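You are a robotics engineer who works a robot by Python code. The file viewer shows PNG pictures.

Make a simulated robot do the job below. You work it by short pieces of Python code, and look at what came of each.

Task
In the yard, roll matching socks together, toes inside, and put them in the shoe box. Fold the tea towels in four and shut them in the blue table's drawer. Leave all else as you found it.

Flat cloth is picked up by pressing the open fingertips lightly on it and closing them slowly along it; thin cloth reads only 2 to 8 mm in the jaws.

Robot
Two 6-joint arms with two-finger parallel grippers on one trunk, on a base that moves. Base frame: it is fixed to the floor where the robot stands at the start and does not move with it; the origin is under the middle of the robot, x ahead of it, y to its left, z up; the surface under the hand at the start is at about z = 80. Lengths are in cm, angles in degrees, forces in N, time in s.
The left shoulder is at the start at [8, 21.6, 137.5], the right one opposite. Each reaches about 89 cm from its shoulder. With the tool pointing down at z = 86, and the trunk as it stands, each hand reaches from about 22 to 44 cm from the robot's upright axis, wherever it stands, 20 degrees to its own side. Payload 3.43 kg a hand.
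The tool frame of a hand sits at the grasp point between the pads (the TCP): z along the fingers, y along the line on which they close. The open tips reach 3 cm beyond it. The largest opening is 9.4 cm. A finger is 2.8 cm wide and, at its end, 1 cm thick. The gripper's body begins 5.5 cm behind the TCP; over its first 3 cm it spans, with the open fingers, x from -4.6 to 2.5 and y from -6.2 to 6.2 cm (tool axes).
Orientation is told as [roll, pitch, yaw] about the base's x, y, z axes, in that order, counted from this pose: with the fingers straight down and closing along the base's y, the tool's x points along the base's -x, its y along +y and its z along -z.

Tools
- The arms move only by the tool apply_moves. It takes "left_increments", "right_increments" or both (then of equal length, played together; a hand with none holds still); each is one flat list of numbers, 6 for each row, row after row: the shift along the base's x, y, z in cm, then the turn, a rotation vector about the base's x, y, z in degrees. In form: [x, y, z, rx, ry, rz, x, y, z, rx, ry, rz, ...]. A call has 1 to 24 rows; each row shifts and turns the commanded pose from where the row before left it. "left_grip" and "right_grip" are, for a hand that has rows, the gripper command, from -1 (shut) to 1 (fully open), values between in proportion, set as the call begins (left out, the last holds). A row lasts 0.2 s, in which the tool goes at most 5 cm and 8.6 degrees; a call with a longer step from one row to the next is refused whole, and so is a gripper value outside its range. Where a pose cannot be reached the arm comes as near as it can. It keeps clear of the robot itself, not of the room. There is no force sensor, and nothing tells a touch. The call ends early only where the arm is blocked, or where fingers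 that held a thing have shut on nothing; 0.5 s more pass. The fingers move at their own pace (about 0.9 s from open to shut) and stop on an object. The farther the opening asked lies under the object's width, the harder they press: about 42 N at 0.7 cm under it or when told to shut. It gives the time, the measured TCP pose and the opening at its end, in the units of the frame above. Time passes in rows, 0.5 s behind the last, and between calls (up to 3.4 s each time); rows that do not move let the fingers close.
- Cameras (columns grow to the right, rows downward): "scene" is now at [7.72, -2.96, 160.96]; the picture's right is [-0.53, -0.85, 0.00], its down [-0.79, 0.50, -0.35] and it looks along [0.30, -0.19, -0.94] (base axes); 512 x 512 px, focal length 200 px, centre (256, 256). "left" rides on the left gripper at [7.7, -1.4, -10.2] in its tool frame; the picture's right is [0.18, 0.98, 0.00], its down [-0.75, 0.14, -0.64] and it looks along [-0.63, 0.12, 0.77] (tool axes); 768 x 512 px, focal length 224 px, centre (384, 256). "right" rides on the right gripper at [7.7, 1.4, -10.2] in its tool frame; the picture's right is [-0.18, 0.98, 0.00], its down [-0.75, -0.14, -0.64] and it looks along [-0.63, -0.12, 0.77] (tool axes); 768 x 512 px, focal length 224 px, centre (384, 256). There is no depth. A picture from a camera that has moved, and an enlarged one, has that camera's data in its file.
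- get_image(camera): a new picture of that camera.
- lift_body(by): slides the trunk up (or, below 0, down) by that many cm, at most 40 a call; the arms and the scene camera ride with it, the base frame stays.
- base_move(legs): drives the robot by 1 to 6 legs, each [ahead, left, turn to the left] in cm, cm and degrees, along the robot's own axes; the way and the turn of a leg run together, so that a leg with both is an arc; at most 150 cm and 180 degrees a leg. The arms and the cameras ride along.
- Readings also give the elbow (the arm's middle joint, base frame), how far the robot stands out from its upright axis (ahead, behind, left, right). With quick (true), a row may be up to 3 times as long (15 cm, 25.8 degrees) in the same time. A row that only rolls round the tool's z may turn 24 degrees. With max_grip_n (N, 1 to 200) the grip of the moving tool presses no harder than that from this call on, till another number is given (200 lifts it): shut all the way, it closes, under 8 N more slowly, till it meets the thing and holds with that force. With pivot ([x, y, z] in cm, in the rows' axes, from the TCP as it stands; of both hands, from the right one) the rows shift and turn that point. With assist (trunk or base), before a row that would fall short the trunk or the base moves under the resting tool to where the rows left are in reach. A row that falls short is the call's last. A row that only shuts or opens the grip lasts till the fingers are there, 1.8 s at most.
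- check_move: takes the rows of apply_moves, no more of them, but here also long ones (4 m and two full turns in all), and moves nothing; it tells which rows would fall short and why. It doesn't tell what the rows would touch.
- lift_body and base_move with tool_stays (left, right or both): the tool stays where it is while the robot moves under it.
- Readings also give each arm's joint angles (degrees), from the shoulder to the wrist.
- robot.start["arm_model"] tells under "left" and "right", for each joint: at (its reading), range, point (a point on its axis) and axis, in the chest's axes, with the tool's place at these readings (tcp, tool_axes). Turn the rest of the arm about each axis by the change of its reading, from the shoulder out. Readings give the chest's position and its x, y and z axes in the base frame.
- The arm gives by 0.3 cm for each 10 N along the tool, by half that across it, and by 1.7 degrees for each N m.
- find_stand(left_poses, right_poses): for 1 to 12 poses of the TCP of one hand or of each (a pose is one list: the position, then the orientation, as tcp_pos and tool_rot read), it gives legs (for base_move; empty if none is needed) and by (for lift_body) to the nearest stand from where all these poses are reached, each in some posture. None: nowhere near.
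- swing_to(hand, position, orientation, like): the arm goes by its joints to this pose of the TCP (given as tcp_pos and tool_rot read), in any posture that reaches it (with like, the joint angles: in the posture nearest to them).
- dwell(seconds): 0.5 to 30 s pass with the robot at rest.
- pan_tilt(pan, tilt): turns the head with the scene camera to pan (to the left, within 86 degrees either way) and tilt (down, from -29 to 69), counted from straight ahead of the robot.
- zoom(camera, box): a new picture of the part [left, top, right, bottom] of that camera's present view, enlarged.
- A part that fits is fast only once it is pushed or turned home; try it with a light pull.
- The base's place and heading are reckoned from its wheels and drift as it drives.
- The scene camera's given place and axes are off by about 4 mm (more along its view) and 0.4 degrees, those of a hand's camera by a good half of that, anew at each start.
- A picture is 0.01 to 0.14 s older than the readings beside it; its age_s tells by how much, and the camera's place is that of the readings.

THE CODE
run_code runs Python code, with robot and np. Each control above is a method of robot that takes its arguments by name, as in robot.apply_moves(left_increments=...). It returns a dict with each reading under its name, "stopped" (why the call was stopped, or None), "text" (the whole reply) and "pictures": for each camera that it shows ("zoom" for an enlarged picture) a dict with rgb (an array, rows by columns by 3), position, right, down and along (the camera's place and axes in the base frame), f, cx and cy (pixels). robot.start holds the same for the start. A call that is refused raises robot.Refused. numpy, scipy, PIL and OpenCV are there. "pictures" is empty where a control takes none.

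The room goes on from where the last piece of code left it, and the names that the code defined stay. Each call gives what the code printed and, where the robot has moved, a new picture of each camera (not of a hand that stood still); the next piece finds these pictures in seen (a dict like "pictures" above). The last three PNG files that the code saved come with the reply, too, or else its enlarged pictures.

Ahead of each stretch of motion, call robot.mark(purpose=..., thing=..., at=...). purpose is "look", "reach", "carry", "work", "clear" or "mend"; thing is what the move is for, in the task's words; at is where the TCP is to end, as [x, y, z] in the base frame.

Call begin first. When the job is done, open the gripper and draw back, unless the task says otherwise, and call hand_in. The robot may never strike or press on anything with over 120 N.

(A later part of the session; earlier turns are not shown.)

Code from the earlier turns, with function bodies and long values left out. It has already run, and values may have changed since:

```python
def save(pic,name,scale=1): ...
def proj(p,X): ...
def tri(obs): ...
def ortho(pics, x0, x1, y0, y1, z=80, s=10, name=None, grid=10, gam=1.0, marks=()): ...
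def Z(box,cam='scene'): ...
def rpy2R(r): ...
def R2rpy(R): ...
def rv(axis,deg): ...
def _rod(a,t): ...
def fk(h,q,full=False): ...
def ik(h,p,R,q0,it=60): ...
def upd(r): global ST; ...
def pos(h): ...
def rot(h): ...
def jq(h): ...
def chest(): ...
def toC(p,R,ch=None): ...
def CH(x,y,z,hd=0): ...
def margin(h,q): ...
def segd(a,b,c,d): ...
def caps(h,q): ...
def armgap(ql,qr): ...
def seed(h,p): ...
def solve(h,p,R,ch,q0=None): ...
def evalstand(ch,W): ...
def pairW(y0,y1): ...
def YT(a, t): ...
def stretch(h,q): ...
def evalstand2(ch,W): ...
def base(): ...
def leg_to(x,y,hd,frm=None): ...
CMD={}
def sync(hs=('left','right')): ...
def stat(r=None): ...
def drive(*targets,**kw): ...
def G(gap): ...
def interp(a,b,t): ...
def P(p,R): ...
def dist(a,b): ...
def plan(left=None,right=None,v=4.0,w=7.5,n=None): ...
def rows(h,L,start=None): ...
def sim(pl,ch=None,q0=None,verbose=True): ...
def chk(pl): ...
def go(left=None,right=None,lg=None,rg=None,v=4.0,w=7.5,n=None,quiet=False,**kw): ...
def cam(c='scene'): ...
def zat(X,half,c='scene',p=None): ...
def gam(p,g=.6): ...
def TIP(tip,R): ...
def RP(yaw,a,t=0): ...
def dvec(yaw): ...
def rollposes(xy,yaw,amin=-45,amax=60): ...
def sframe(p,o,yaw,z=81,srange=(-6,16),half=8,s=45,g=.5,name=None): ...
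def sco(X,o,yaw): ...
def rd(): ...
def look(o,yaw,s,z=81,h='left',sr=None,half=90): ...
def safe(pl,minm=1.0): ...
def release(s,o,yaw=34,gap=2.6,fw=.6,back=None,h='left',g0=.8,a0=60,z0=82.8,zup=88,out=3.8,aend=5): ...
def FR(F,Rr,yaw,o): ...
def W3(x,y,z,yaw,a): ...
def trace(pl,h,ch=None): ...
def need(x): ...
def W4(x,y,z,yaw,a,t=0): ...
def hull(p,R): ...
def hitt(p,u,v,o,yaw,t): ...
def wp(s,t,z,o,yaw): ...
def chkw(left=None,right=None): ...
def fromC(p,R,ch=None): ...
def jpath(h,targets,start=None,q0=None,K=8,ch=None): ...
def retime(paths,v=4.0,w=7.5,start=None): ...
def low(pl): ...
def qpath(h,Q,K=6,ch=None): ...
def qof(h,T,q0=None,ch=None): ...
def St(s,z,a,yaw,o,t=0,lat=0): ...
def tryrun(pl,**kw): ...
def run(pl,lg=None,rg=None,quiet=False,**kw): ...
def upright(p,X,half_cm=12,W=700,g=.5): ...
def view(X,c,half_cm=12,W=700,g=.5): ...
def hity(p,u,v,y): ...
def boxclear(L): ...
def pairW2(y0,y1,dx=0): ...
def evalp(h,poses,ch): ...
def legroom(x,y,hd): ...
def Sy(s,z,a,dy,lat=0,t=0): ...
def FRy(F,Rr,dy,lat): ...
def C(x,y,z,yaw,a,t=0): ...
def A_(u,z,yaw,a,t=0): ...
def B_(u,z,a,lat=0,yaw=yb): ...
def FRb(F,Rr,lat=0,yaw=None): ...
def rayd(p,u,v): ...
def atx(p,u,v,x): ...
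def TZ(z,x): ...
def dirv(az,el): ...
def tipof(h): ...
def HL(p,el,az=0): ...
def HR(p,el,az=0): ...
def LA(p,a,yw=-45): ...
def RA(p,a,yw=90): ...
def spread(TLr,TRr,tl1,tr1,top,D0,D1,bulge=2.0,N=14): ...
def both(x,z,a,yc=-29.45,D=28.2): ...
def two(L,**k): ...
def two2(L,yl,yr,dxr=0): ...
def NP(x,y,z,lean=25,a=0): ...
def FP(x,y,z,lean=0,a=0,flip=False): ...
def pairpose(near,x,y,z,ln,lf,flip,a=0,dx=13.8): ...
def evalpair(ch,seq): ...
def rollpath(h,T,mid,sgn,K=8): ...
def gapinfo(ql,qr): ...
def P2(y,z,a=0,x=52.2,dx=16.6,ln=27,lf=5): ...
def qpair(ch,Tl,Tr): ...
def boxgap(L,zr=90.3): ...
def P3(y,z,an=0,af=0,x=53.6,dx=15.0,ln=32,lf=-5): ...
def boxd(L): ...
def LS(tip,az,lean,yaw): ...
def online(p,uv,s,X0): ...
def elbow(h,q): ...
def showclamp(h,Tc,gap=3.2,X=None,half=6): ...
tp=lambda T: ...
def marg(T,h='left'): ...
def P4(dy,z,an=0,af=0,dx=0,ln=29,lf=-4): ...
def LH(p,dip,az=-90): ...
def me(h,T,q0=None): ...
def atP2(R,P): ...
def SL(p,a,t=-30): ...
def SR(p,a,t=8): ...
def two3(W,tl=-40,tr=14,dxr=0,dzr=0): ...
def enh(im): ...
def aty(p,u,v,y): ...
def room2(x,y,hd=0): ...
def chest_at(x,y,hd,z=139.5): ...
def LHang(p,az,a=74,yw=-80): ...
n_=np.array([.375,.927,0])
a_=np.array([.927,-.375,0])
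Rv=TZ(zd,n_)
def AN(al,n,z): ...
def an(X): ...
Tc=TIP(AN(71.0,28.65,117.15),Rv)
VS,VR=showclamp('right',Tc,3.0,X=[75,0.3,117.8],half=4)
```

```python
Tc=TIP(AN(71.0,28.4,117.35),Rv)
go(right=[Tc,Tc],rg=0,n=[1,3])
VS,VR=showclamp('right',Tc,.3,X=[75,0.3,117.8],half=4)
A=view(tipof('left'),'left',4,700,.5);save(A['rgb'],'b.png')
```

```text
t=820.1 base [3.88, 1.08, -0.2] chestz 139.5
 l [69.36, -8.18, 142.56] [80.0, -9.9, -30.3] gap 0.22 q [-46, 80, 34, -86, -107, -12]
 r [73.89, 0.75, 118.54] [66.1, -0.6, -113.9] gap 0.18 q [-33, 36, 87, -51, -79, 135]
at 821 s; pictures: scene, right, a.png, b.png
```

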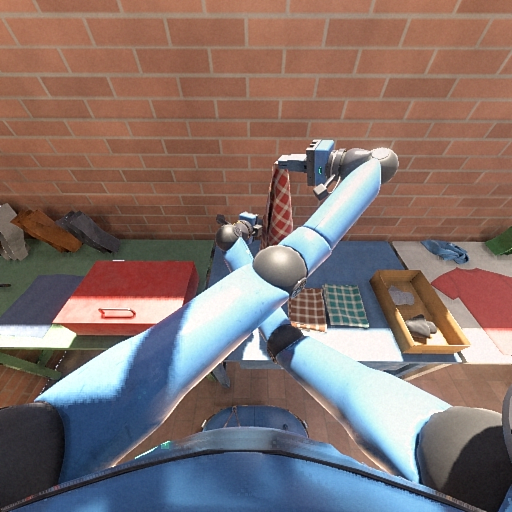

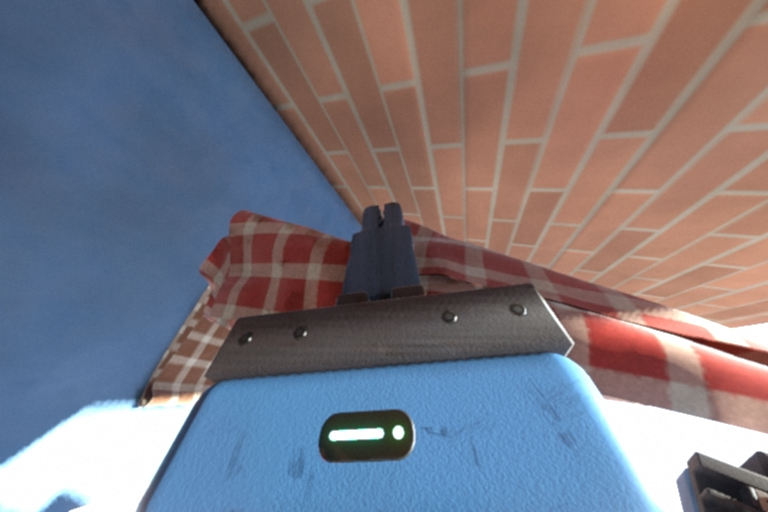

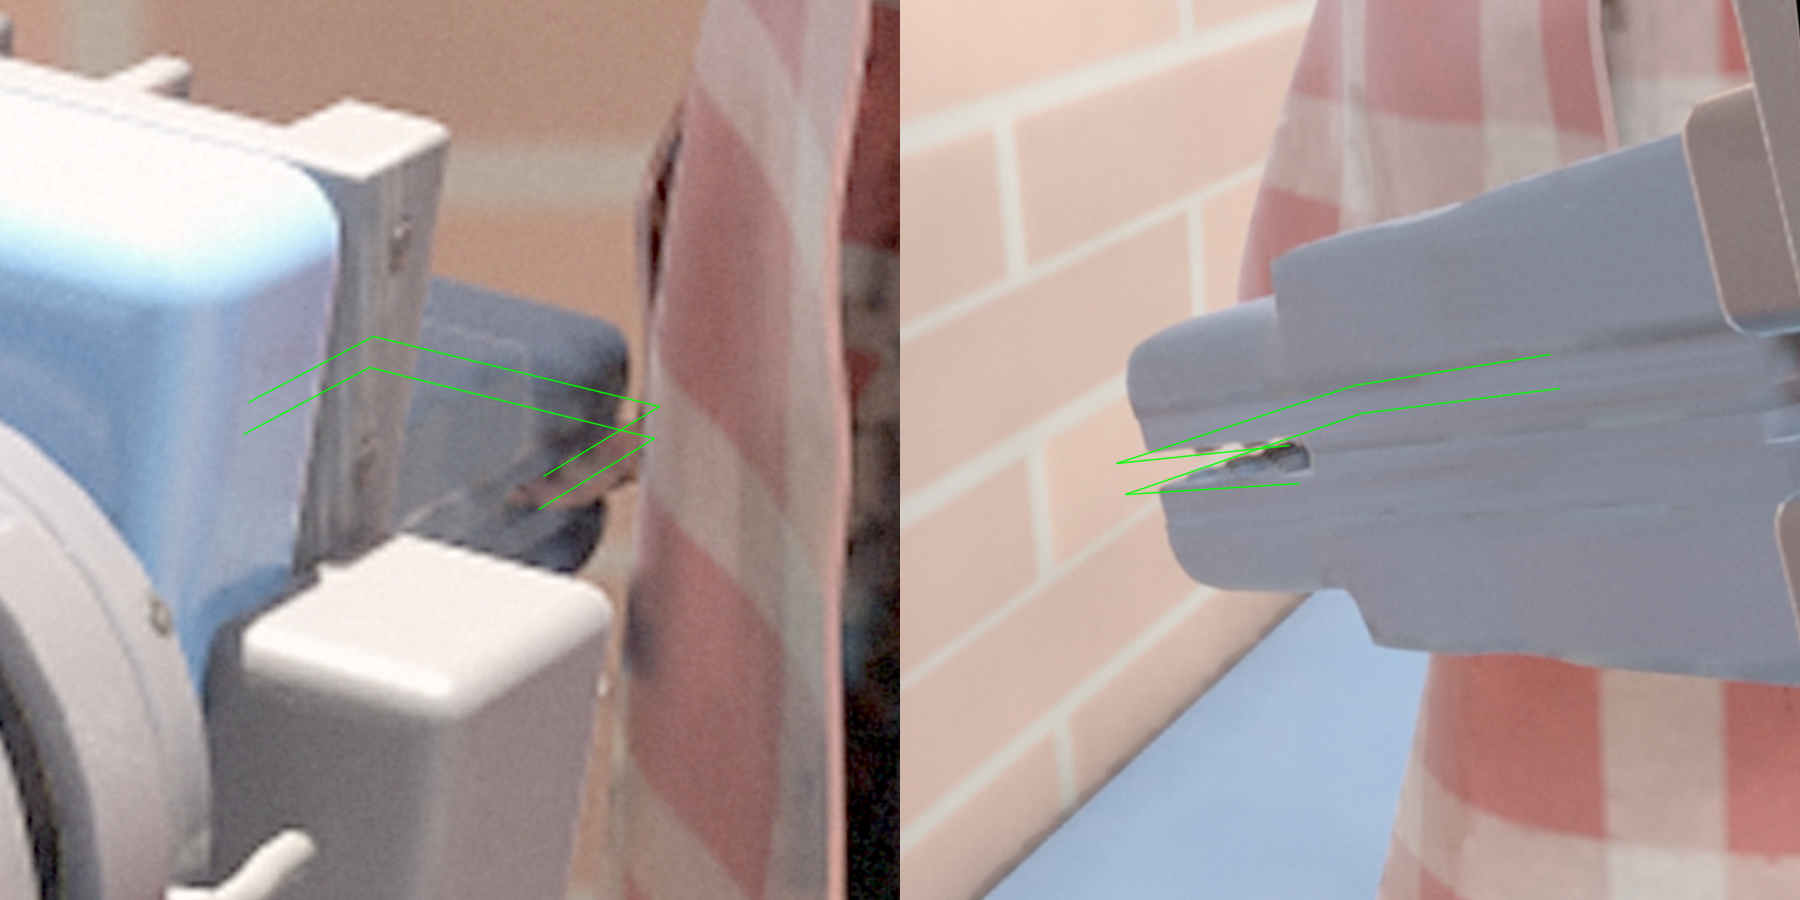

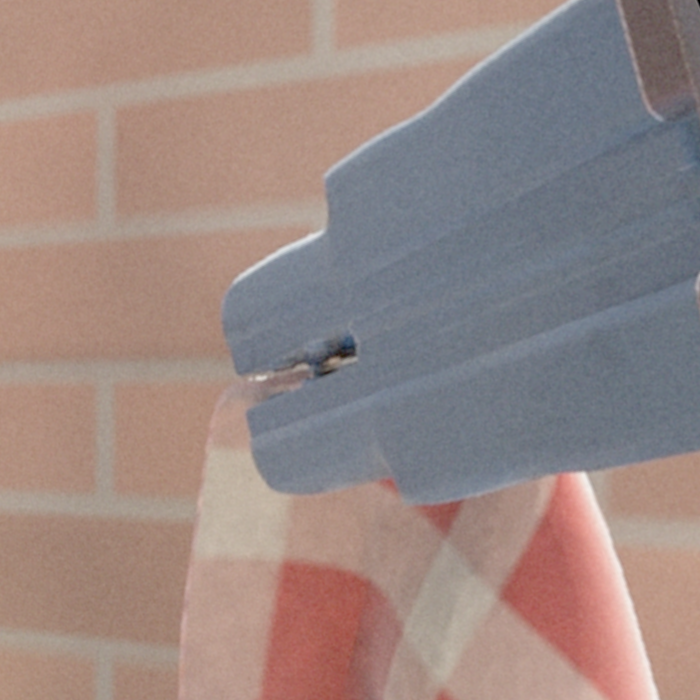

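```python
def RK(p,az,el,ro):
    z=dirv(az,el);n=dirv(az+90,0);dn=np.cross(n,z);r=np.radians(ro);return TIP(p,TZ(z,n*np.cos(r)+dn*np.sin(r)))
print(dist(RK(tipof('right'),-24,-24,0),CMD['right']),dist(RK([0,0,0],0,-32,180),RA([0,0,0],58,90)))
yc=4.6;ch=chest()
def trial(KL,KR,v=True):
    pl=retime(plan(KL,KR,v=.7,w=1.5),v=3.5,w=8.4)
    D=[np.linalg.norm((l[0]+3*l[1][:,2])-(r[0]+3*r[1][:,2])) for l,r in zip(pl['left'],pl['right'])]
    w,g,Q=sim(pl,verbose=v)
    if v: print(np.round(D,1))
    return pl,g
KL=[LHang([75,-5,144],52,80,-80),LHang([79,-3,144],42,80,-80),LHang([79,3,142],24,78,-82),LHang([73,13,135],6,68,-86),LA([66.6,yc+14.4,126],58,-90)]
KR=[RK([71,5,119],-14,-10,42),RK([65,0,121],0,-3,88),RK([65,-10,123],10,-8,122),RK([66,-12,125],4,-22,158),RA([66.6,yc-14.9,126],58,90)]
pl,g=trial(KL,KR);r=chk(pl)
```

```text
(np.float64(0.0), np.float64(0.8036332182956643)) (np.float64(4.440892098500626e-16), np.float64(7.890609500336346e-15))
sim rows 24 {'left': 'err 0.0 margin 10 step 11 q [  -6   29  132   -5 -103  -88]', 'right': 'err 0.0 margin 12 step 15 q [ -16   30  129  -14 -102  -84]'} armgap -2.4
[25.7 25.8 26.  26.3 26.8 27.  26.6 26.4 26.4 26.5 26.8 26.7 25.9 25.7
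 26.1 26.9 26.3 26.1 26.4 27.2 27.7 27.7 28.3 29.3]
check: left hand would fall short: row 13, 14, 15 (row 13: the arm would meet the other arm; short by 1.1 cm and 3.0 degrees; another posture of the arm reaches the last pose; with assist the robot looks for a place from which the rows are in reach)
right hand would fall short: row 14 (row 14: the arm would meet the other arm; short by 1.7 cm and 6.0 degrees; the last pose is in reach with the trunk moved by 10.0 cm; with assist the robot looks for a place from which the rows are in reach)
at 821 s; pictures: scene
```

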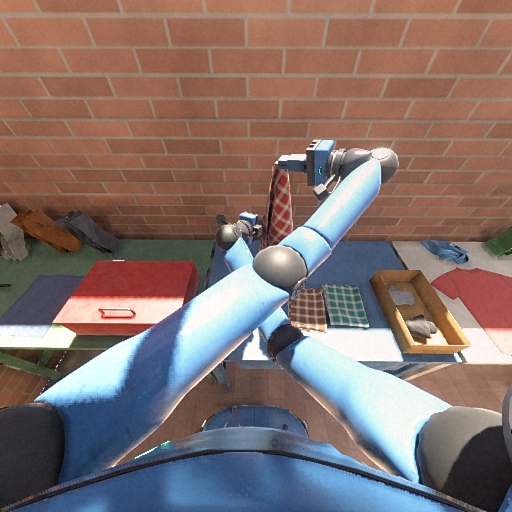

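```python
import time
P0=np.array([[75,-5,144,52,80, 71,5,119,-14,-10],[79,-3,144,42,80, 65,0,121,0,-3],[79,3,142,24,78, 65,-10,123,10,-8],[73,13,135,6,68, 66,-12,125,4,-22]],float)
ROL=[42,88,122,158];YW=[-80,-80,-82,-86]
def keys(Pm):
    KL=[LHang(p[:3],p[3],p[4],yw) for p,yw in zip(Pm,YW)]+[LA([66.6,yc+14.4,126],58,-90)]
    KR=[RK(p[5:8],p[8],p[9],ro) for p,ro in zip(Pm,ROL)]+[RA([66.6,yc-14.9,126],58,90)]
    return KL,KR
def score(Pm):
    KL,KR=keys(Pm);pl=plan(KL,KR,v=7,w=17)
    tl=np.array([l[0]+3*l[1][:,2] for l in pl['left']]);tr=np.array([l[0]+3*l[1][:,2] for l in pl['right']]);D=np.linalg.norm(tl-tr,axis=1)
    w,g,Q=sim(pl,verbose=False)
    pen=3*max(0,D[:-1].max()-28)+max(0,24-D.min())+5*max(w[h][0] for h in w)+.5*max(0,5-min(w[h][1] for h in w))
    pen+=max(0,11-(Pm[1,0]-Pm[1,5]))+max(0,9-(Pm[2,0]-Pm[2,5]))+.01*np.abs(Pm-P0).sum()
    return min(g,7)-pen,g
rng=np.random.default_rng(0);best=P0.copy();sb,gb=score(best);t_=time.time();k=0
sg=np.array([2,2.5,2,6,5,2,2.5,2,7,6.])
while time.time()-t_<45:
    c=best+rng.normal(size=best.shape)*sg*(rng.random(best.shape)<.25);s,g=score(c);k+=1
    if s>sb: best,sb,gb=c,s,g
print(k,sb,gb);print(best.round(0));pl,g=trial(*keys(best));r=chk(pl)
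```

```text
695 5.694834346923813 6.974933970068857
[[ 76.  -5. 143.  51.  81.  72.   6. 120. -25. -15.]
 [ 82.  -3. 144.  40.  75.  69.  -1. 120.  -2.   8.]
 [ 82.  -2. 142.  34.  81.  65. -12. 123.  19.   5.]
 [ 72.  14. 137.   4.  73.  66. -11. 128.   3. -29.]]
sim rows 26 {'left': 'err 0.0 margin 10 step 15 q [  -6   29  132   -5 -103  -88]', 'right': 'err 0.0 margin 11 step 28 q [ -16   30  129  -14 -102  -84]'} armgap 6.8
[25.4 25.2 25.1 25.3 25.7 25.5 25.4 25.5 25.8 26.2 26.7 27.1 26.4 26.1
 26.3 27.  26.6 25.6 25.1 25.1 25.5 26.5 26.9 27.3 28.1 29.3]
check: every row is in reach
at 821 s; pictures: scene
```

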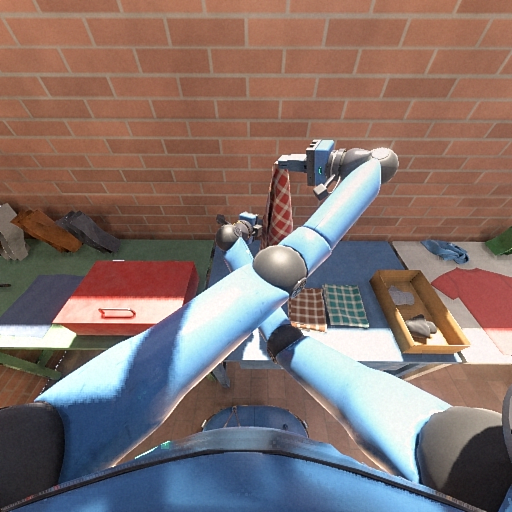

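```python
robot.mark(purpose='work',thing='red tea towel',at=[float(x) for x in pl['left'][-1][0]])
run(pl)
```

```text
t=828.5 base [3.88, 1.09, -0.2] chestz 139.5
 l [64.02, 18.88, 127.57] [58.1, 0.1, -90.3] gap 0.22 q [-6, 29, 132, -5, -103, -88]
 r [63.99, -10.36, 127.59] [-57.8, -0.2, 89.7] gap 0.18 q [-16, 30, 130, -14, -102, -84]
at 829 s; pictures: scene, right, left
```

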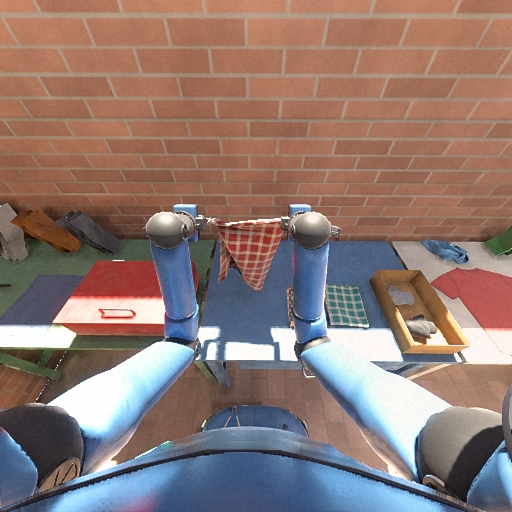

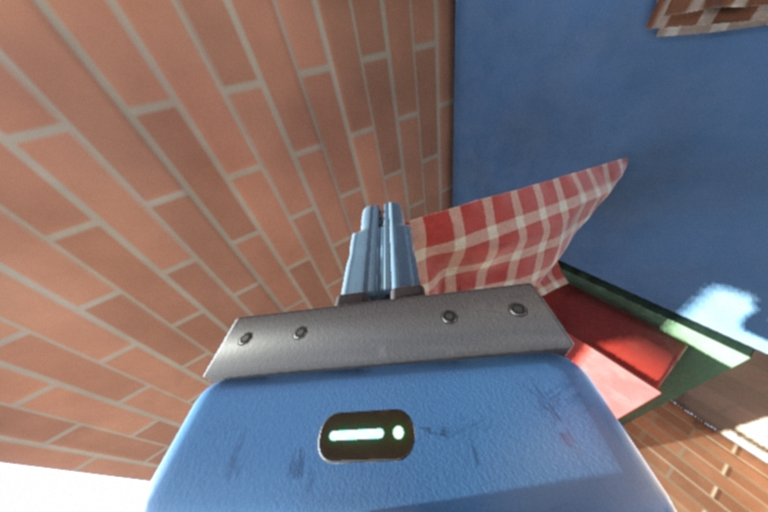

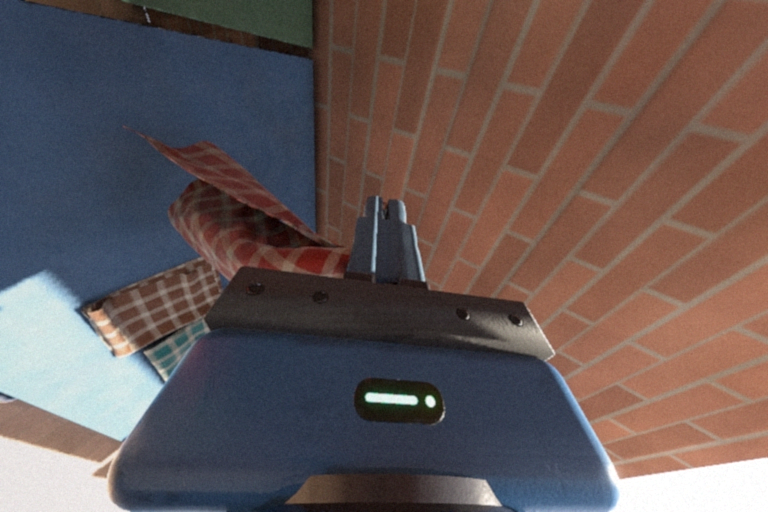

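```python
V=view([66,yc,108],'scene',26,1000,.6);save(V['rgb'],'a.png')
A=view(tipof('left'),'left',5,700,.5);B=view(tipof('right'),'right',5,700,.5);save(np.hstack([A['rgb'],B['rgb']]),'b.png')
```

```text
at 834 s; pictures: a.png, b.png
```

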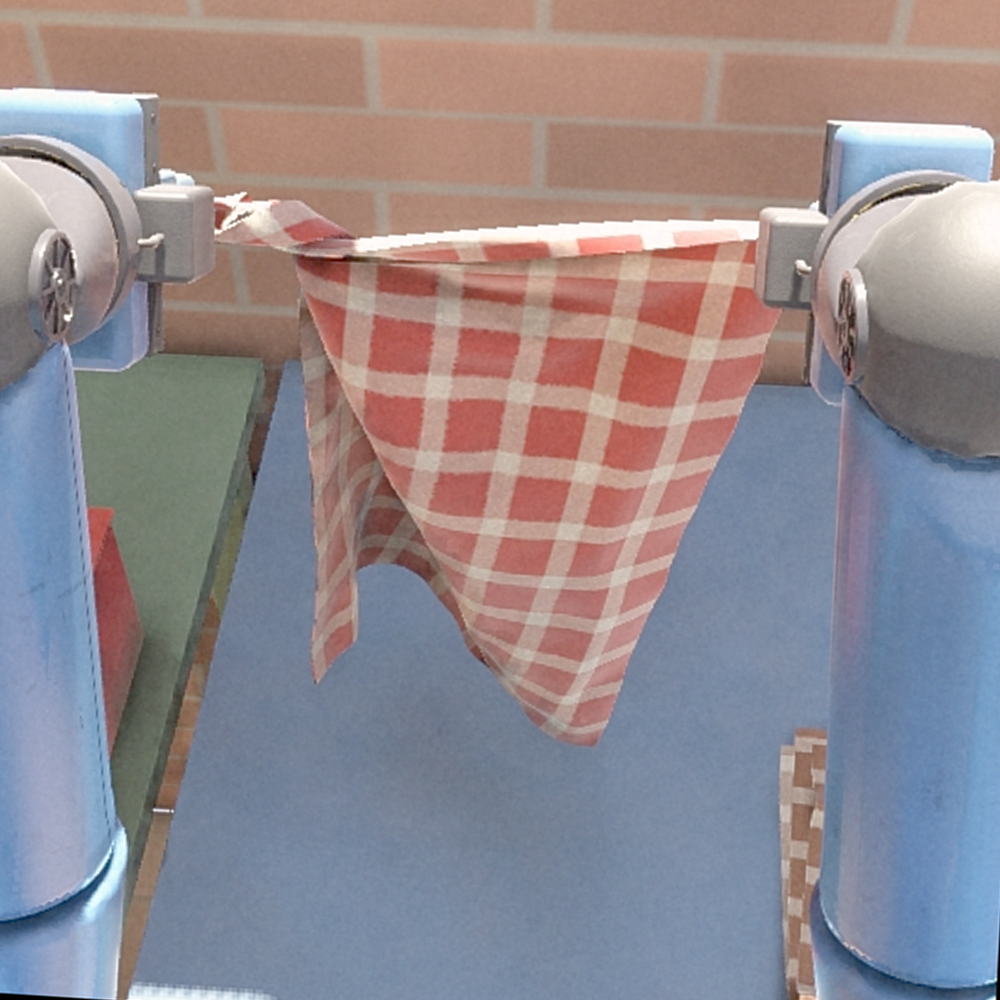

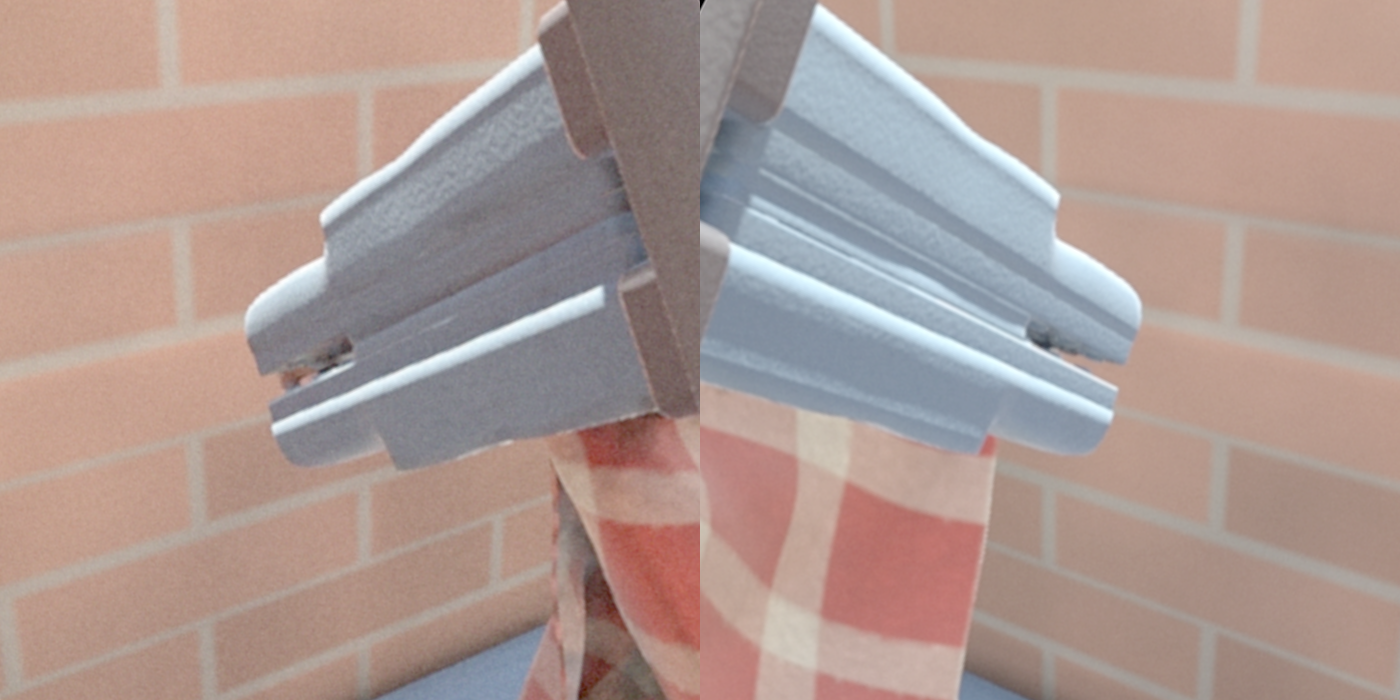

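```python
ch=chest();res=[]
for y in(-4,2,8):
  for x in(72,78):
    for azr in(0,15,30):
      for el in(-10,-28):
        for ro in(245,262):
          TR_=RK([x,y,141],azr,el,ro);qr,e=ik('right',*toC(*TR_,ch),jq('right'),80)
          if e>.1 or margin('right',qr).min()<3: continue
          g=99
          for back,azl in((8,azr-10),(17,azr-10)):
              ql,e=ik('left',*toC(*TIP(np.array([x,y,113.5])-back*dirv(azr,0),TZ(dirv(azl,-15),[0,0,-1])),ch),np.array([-20,-8,125,-20,-45,10.]),80)
              if e>.1 or margin('left',ql).min()<3: g=-99;break
              g=min(g,armgap(ql,qr))
          res.append((round(g,1),x,y,azr,el,ro,qr.round(),ql.round()))
res.sort(key=lambda t:-t[0])
for r_ in res[:16]: print(r_)
```

```text
(np.float64(4.7), 78, 8, 0, -28, 245, array([ -32.,   63.,   86.,  -28.,  -92., -139.]), array([-22.,  -4., 132., -15., -54.,  12.]))
(np.float64(4.7), 78, 8, 0, -28, 262, array([ -32.,   63.,   86.,  -28.,  -92., -156.]), array([-22.,  -4., 132., -15., -54.,  12.]))
(np.float64(4.1), 78, 8, 0, -10, 245, array([ -34.,   52.,   95.,  -35.,  -73., -137.]), array([-22.,  -4., 132., -15., -54.,  12.]))
(np.float64(4.1), 78, 8, 0, -10, 262, array([ -34.,   52.,   95.,  -35.,  -73., -154.]), array([-22.,  -4., 132., -15., -54.,  12.]))
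(np.float64(2.6), 72, 8, 0, -10, 245, array([ -38.,   48.,  107.,  -38.,  -80., -140.]), array([-28., -13., 140., -21., -55.,  18.]))
(np.float64(2.6), 72, 8, 0, -10, 262, array([ -38.,   48.,  107.,  -38.,  -80., -157.]), array([-28., -13., 140., -21., -55.,  18.]))
(np.float64(2.3), 72, 8, 0, -28, 245, array([ -36.,   59.,   99.,  -32., -100., -142.]), array([-28., -13., 140., -21., -55.,  18.]))
(np.float64(2.3), 72, 8, 0, -28, 262, array([ -36.,   59.,   99.,  -32., -100., -159.]), array([-28., -13., 140., -21., -55.,  18.]))
(np.float64(1.5), 78, 2, 0, -28, 245, array([ -26.,   61.,   94.,  -23.,  -95., -144.]), array([-32.,   0., 127., -26., -56.,  21.]))
(np.float64(1.5), 78, 2, 0, -28, 262, array([ -26.,   61.,   94.,  -23.,  -95., -161.]), array([-32.,   0., 127., -26., -56.,  21.]))
(np.float64(1.2), 78, 2, 0, -10, 245, array([ -28.,   50.,  102.,  -28.,  -75., -142.]), array([-32.,   0., 127., -26., -56.,  21.]))
(np.float64(1.2), 78, 2, 0, -10, 262, array([ -28.,   50.,  102.,  -28.,  -75., -159.]), array([-32.,   0., 127., -26., -56.,  21.]))
(np.float64(-0.2), 72, 2, 0, -10, 245, array([ -31.,   45.,  114.,  -31.,  -82., -144.]), array([-39.,  -7., 135., -34., -60.,  27.]))
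(np.float64(-0.2), 72, 2, 0, -10, 262, array([ -31.,   45.,  114.,  -31.,  -82., -161.]), array([-39.,  -7., 135., -34., -60.,  27.]))
(np.float64(-0.7), 72, 2, 0, -28, 245, array([ -30.,   57.,  107.,  -27., -103., -147.]), array([-39.,  -7., 135., -34., -60.,  27.]))
(np.float64(-0.7), 72, 2, 0, -28, 262, array([ -30.,   57.,  107.,  -27., -103., -164.]), array([-39.,  -7., 135., -34., -60.,  27.]))
at 834 s; pictures: none, as the robot has not moved
```

```python
res=[]
for y in(-22,-14,-6,2):
  for x in(70,76):
    for azr in(-40,-25,-10):
      for el,ro in((-10,250),(-25,250)):
          TR_=RK([x,y,141],azr,el,ro);qr,e=ik('right',*toC(*TR_,ch),jq('right'),80)
          if e>.1 or margin('right',qr).min()<3: continue
          g=99
          for back,azl in((6,azr-12),(16,azr-12)):
              ql,e=ik('left',*toC(*TIP(np.array([x,y,113.5])-back*dirv(azr-12,0),TZ(dirv(azl,-15),[0,0,-1])),ch),np.array([-20,-8,125,20,-45,-20.]),80)
              if e>.1 or margin('left',ql).min()<3: g=-99;break
              g=min(g,armgap(ql,qr))
          res.append((round(g,1),x,y,azr,el,ro,qr.round(),ql.round()))
res.sort(key=lambda t:-t[0])
for r_ in res[:16]: print(r_)
```

```text
(np.float64(17.9), 76, 2, -40, -25, 250, array([ -37.,   69.,   67.,  -64., -100., -117.]), array([ 14.,  14., 109.,  64., -79., -51.]))
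(np.float64(14.6), 70, 2, -40, -25, 250, array([ -41.,   64.,   82.,  -68., -106., -125.]), array([ 16.,   6., 120.,  65., -82., -49.]))
(np.float64(14.2), 76, 2, -40, -10, 250, array([ -39.,   62.,   72.,  -75.,  -89., -115.]), array([ 14.,  14., 109.,  64., -79., -51.]))
(np.float64(14.1), 76, -6, -40, -25, 250, array([ -31.,   64.,   82.,  -60., -100., -127.]), array([  2.,  13., 111.,  56., -71., -46.]))
(np.float64(13.0), 76, 2, -25, -25, 250, array([ -35.,   63.,   84.,  -52.,  -96., -131.]), array([  4.,   3., 124.,  45., -65., -36.]))
(np.float64(12.5), 70, 2, -40, -10, 250, array([ -43.,   56.,   86.,  -78.,  -93., -122.]), array([ 16.,   6., 120.,  65., -82., -49.]))
(np.float64(12.1), 76, -6, -40, -10, 250, array([ -32.,   56.,   86.,  -70.,  -87., -124.]), array([  2.,  13., 111.,  56., -71., -46.]))
(np.float64(11.0), 76, 2, -25, -10, 250, array([ -37.,   55.,   89.,  -61.,  -82., -128.]), array([  4.,   3., 124.,  45., -65., -36.]))
(np.float64(10.6), 76, -14, -40, -25, 250, array([ -23.,   60.,   92.,  -55., -100., -135.]), array([ -9.,  13., 110.,  47., -64., -39.]))
(np.float64(10.1), 76, -14, -40, -10, 250, array([ -25.,   52.,   96.,  -63.,  -86., -131.]), array([ -9.,  13., 110.,  47., -64., -39.]))
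(np.float64(10.1), 70, -6, -40, -25, 250, array([ -34.,   59.,   95.,  -65., -106., -134.]), array([  3.,   4., 122.,  56., -73., -43.]))
(np.float64(10.0), 70, -6, -40, -10, 250, array([ -36.,   51.,   99.,  -73.,  -92., -131.]), array([  3.,   4., 122.,  56., -73., -43.]))
(np.float64(9.1), 70, 2, -25, -10, 250, array([ -41.,   50.,  101.,  -64.,  -88., -134.]), array([  5.,  -6., 134.,  45., -66., -36.]))
(np.float64(9.0), 70, 2, -25, -25, 250, array([ -39.,   59.,   96.,  -57., -102., -137.]), array([  5.,  -6., 134.,  45., -66., -36.]))
(np.float64(8.6), 76, -6, -25, -25, 250, array([ -28.,   59.,   95.,  -47.,  -98., -139.]), array([ -9.,   3., 124.,  32., -58., -26.]))
(np.float64(8.5), 76, -6, -25, -10, 250, array([ -29.,   50.,  100.,  -54.,  -82., -136.]), array([ -9.,   3., 124.,  32., -58., -26.]))
at 834 s; pictures: none, as the robot has not moved
```

```python
TRr=RK([73,-2,141],-35,-18,255);TLr=TIP([65.7,4.1,114.7],TZ(dirv(-42,-18),[0,0,-1]))
pl=spread(TLr[1],TRr[1],[65.7,4.1,114.7],[73,-2,141],'right',29.3,28.0,bulge=0);sim(pl);r=chk(pl)
if 'every row' in r['text']:
    robot.mark(purpose='mend',thing='red tea towel',at=[float(x) for x in TLr[0]])
    run(pl)
```

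```text
sim rows 10 {'left': 'err 0.0 margin 14 step 7 q [ -6  11 119  38 -67 -30]', 'right': 'err 0.0 margin 9 step 6 q [ -36   58   90  -65  -96 -134]'} armgap 9.4
check: every row is in reach
t=837.5 base [3.88, 1.08, -0.2] chestz 139.5
 l [63.56, 5.86, 115.62] [0.4, -72.0, -42.5] gap 0.22 q [-6, 11, 119, 38, -67, -30]
 r [70.6, -0.43, 141.85] [-38.8, 66.5, 103.7] gap 0.18 q [-36, 58, 90, -65, -96, -134]
at 838 s; pictures: scene, right, left
```

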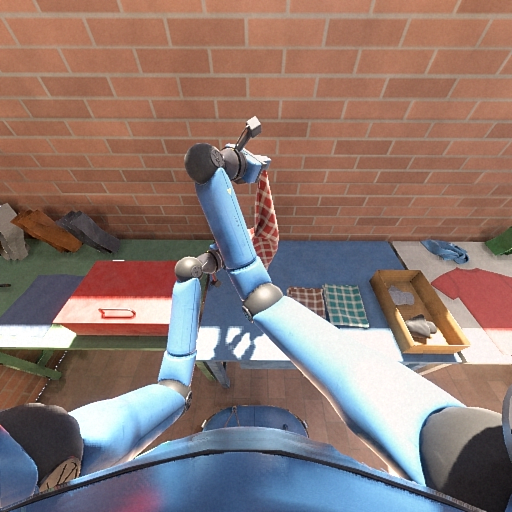

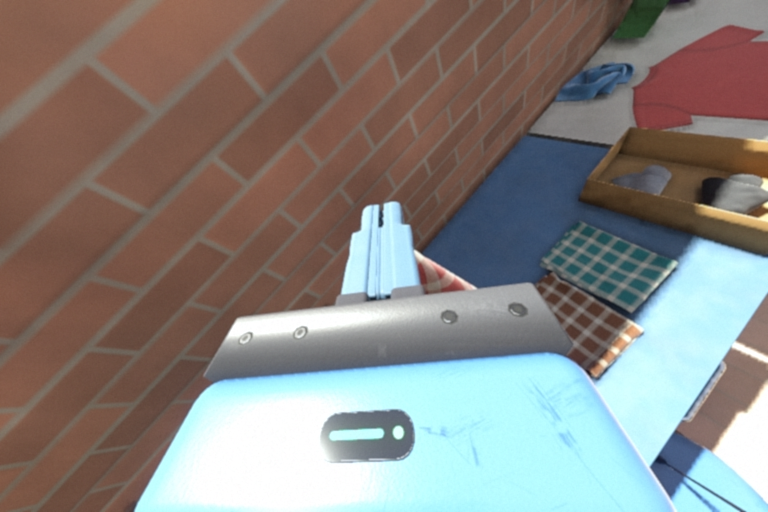

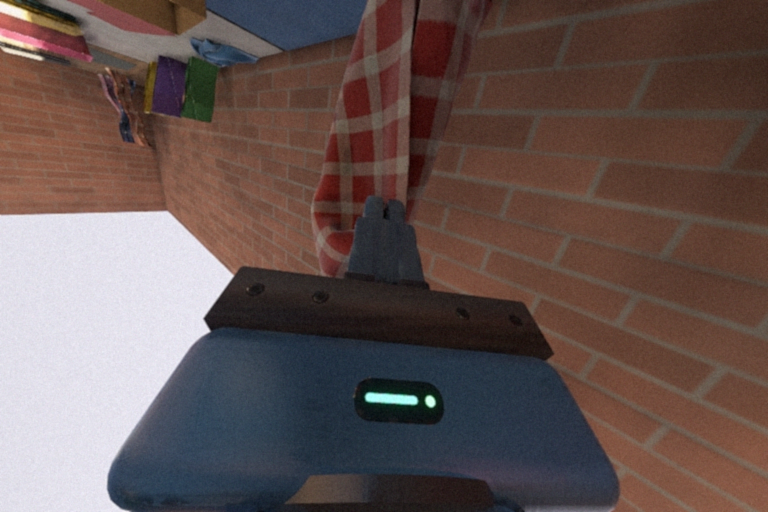

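```python
VS=view([71,-1,118],'scene',26,900,.6);VL=view([70,0,115],'left',14,900,.55);save(np.hstack([VS['rgb'],VL['rgb']]),'a.png')
```

```text
at 841 s; pictures: a.png
```

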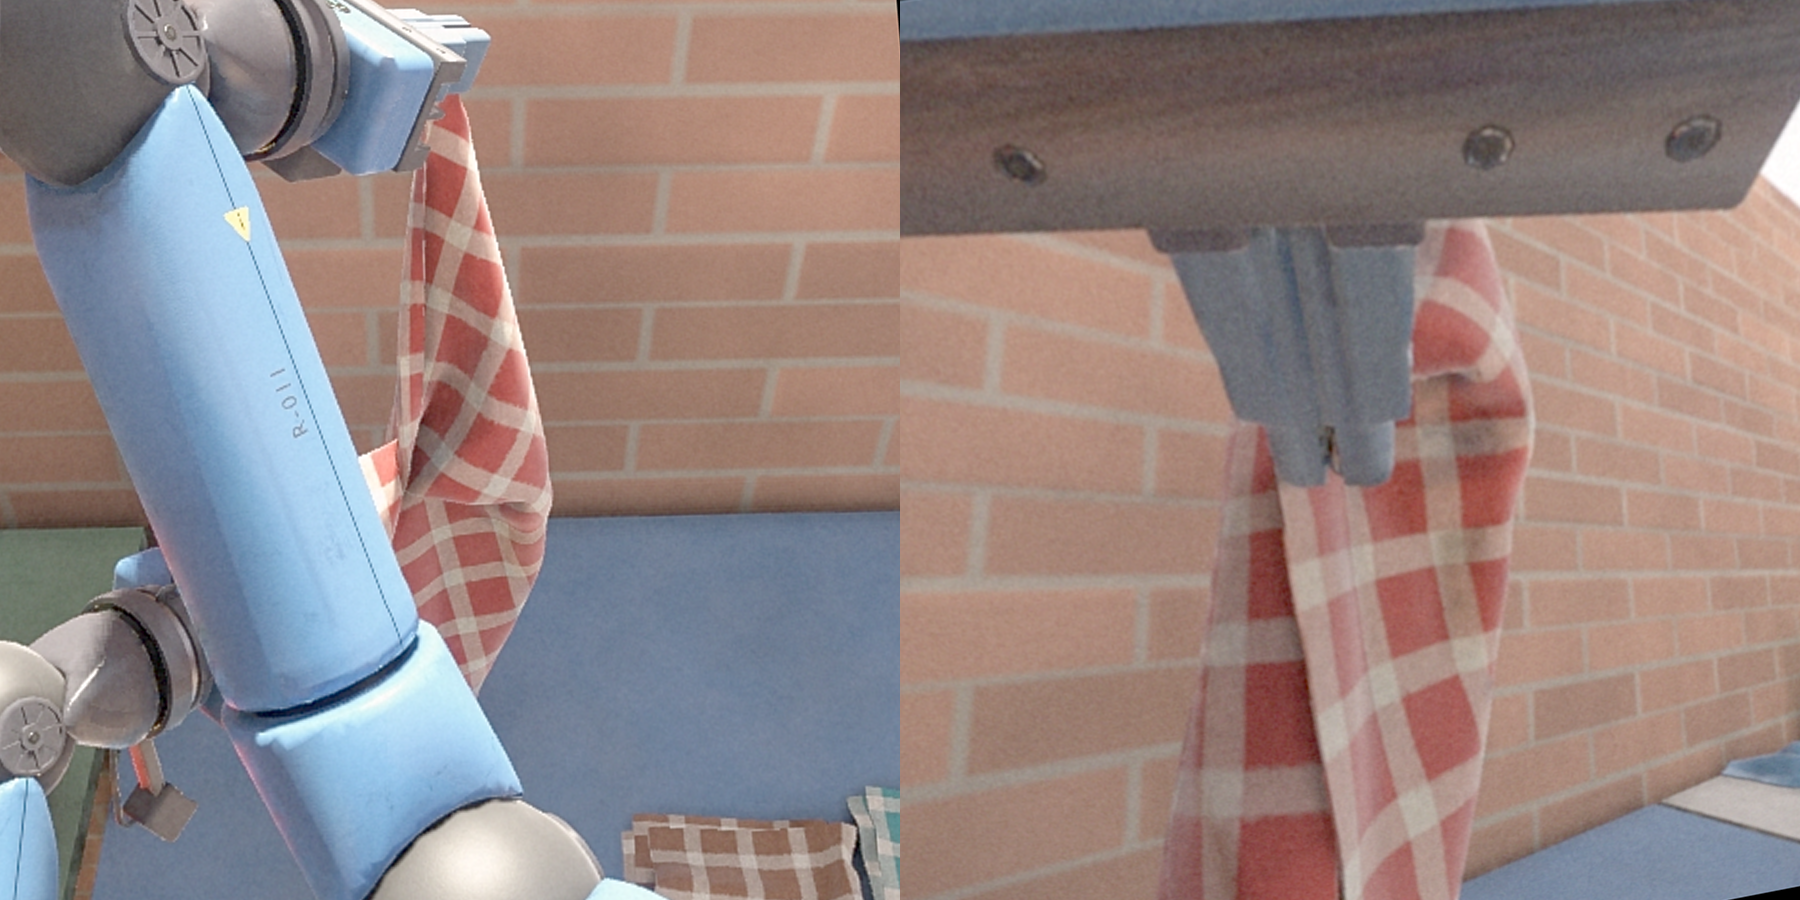

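```python
zd=dirv(-42,-18);Tw=TIP(np.array([65.7,4.1,111.5])-7.5*dirv(-48,0),TZ(dirv(-48,-10),[0,0,-1]))
robot.mark(purpose='mend',thing='red tea towel',at=[float(x) for x in Tw[0]])
go(left=[CMD['left'],Tw],lg=2.8,n=[2,4])
```

```text
t=844.7 base [3.88, 1.08, -0.2] chestz 139.5
 l [58.67, 11.68, 112.06] [1.2, -79.9, -49.0] gap 2.84 q [7, 0, 120, 62, -66, -51]
 r [70.55, -0.44, 141.89] [-38.8, 66.5, 103.7] gap 0.18 q [-36, 58, 90, -65, -96, -134]
at 845 s; pictures: scene, left
```

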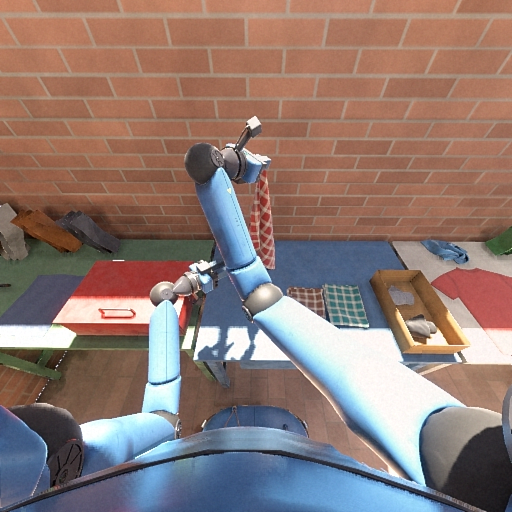

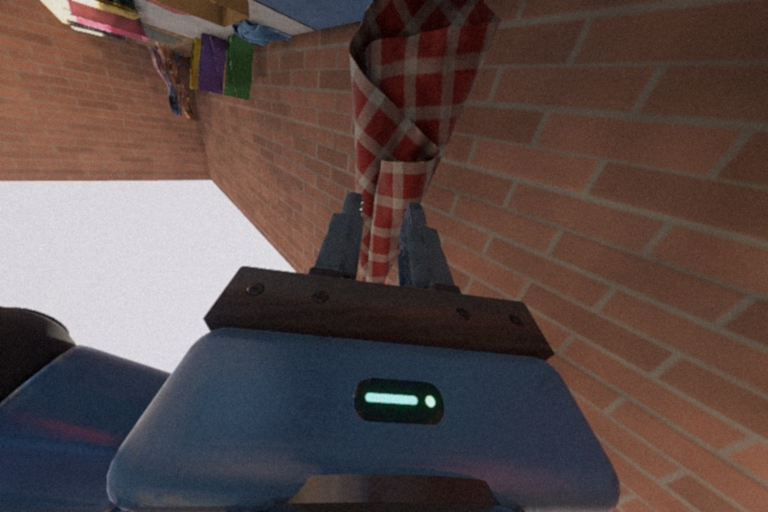

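```python
VS=view([71,-1,116],'scene',20,900,.6);VL=view([71,-1,113],'left',16,900,.55);save(np.hstack([VS['rgb'],VL['rgb']]),'a.png')
```

```text
at 849 s; pictures: a.png
```

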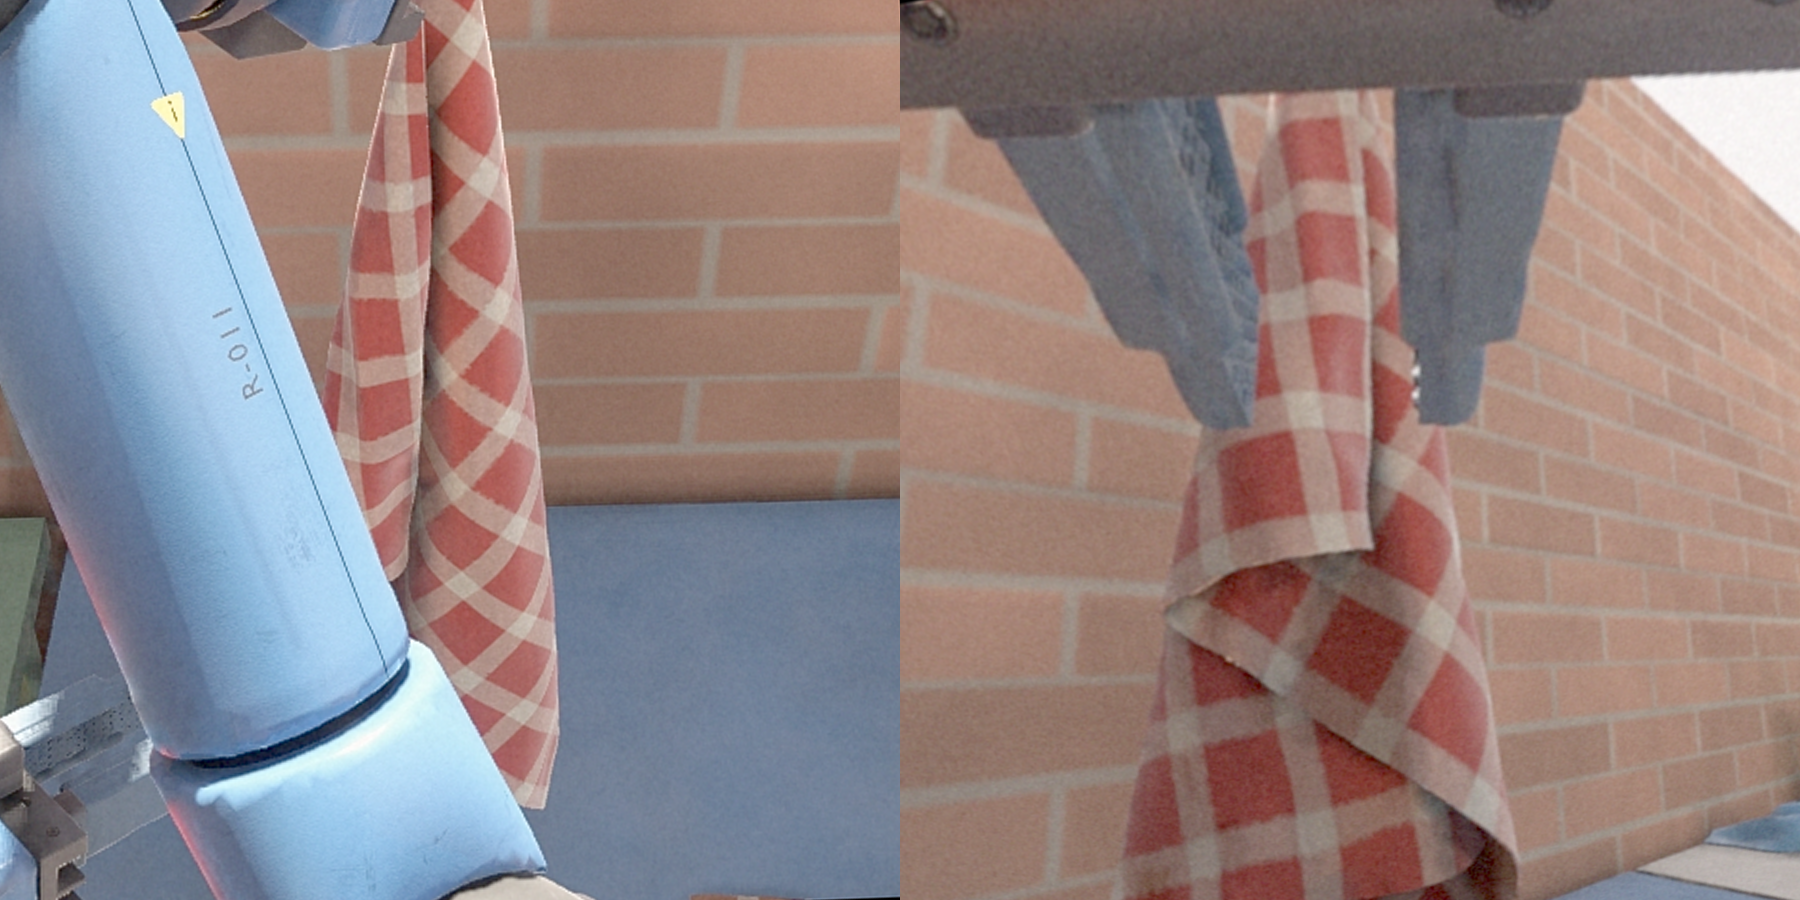

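```python
X,e=tri([(VS,405,573),(VL,472,549)]);print(X.round(2),e)
VS=view(X+[0,0,2],'scene',6.5,900,.6);VL=view(X+[0,0,2],'left',6.5,900,.55);save(np.hstack([enh(VS['rgb']),enh(VL['rgb'])]),'a.png')
```

```text
[ 69.03   0.71 109.55] [0.67, 0.67]
at 853 s; pictures: a.png
```

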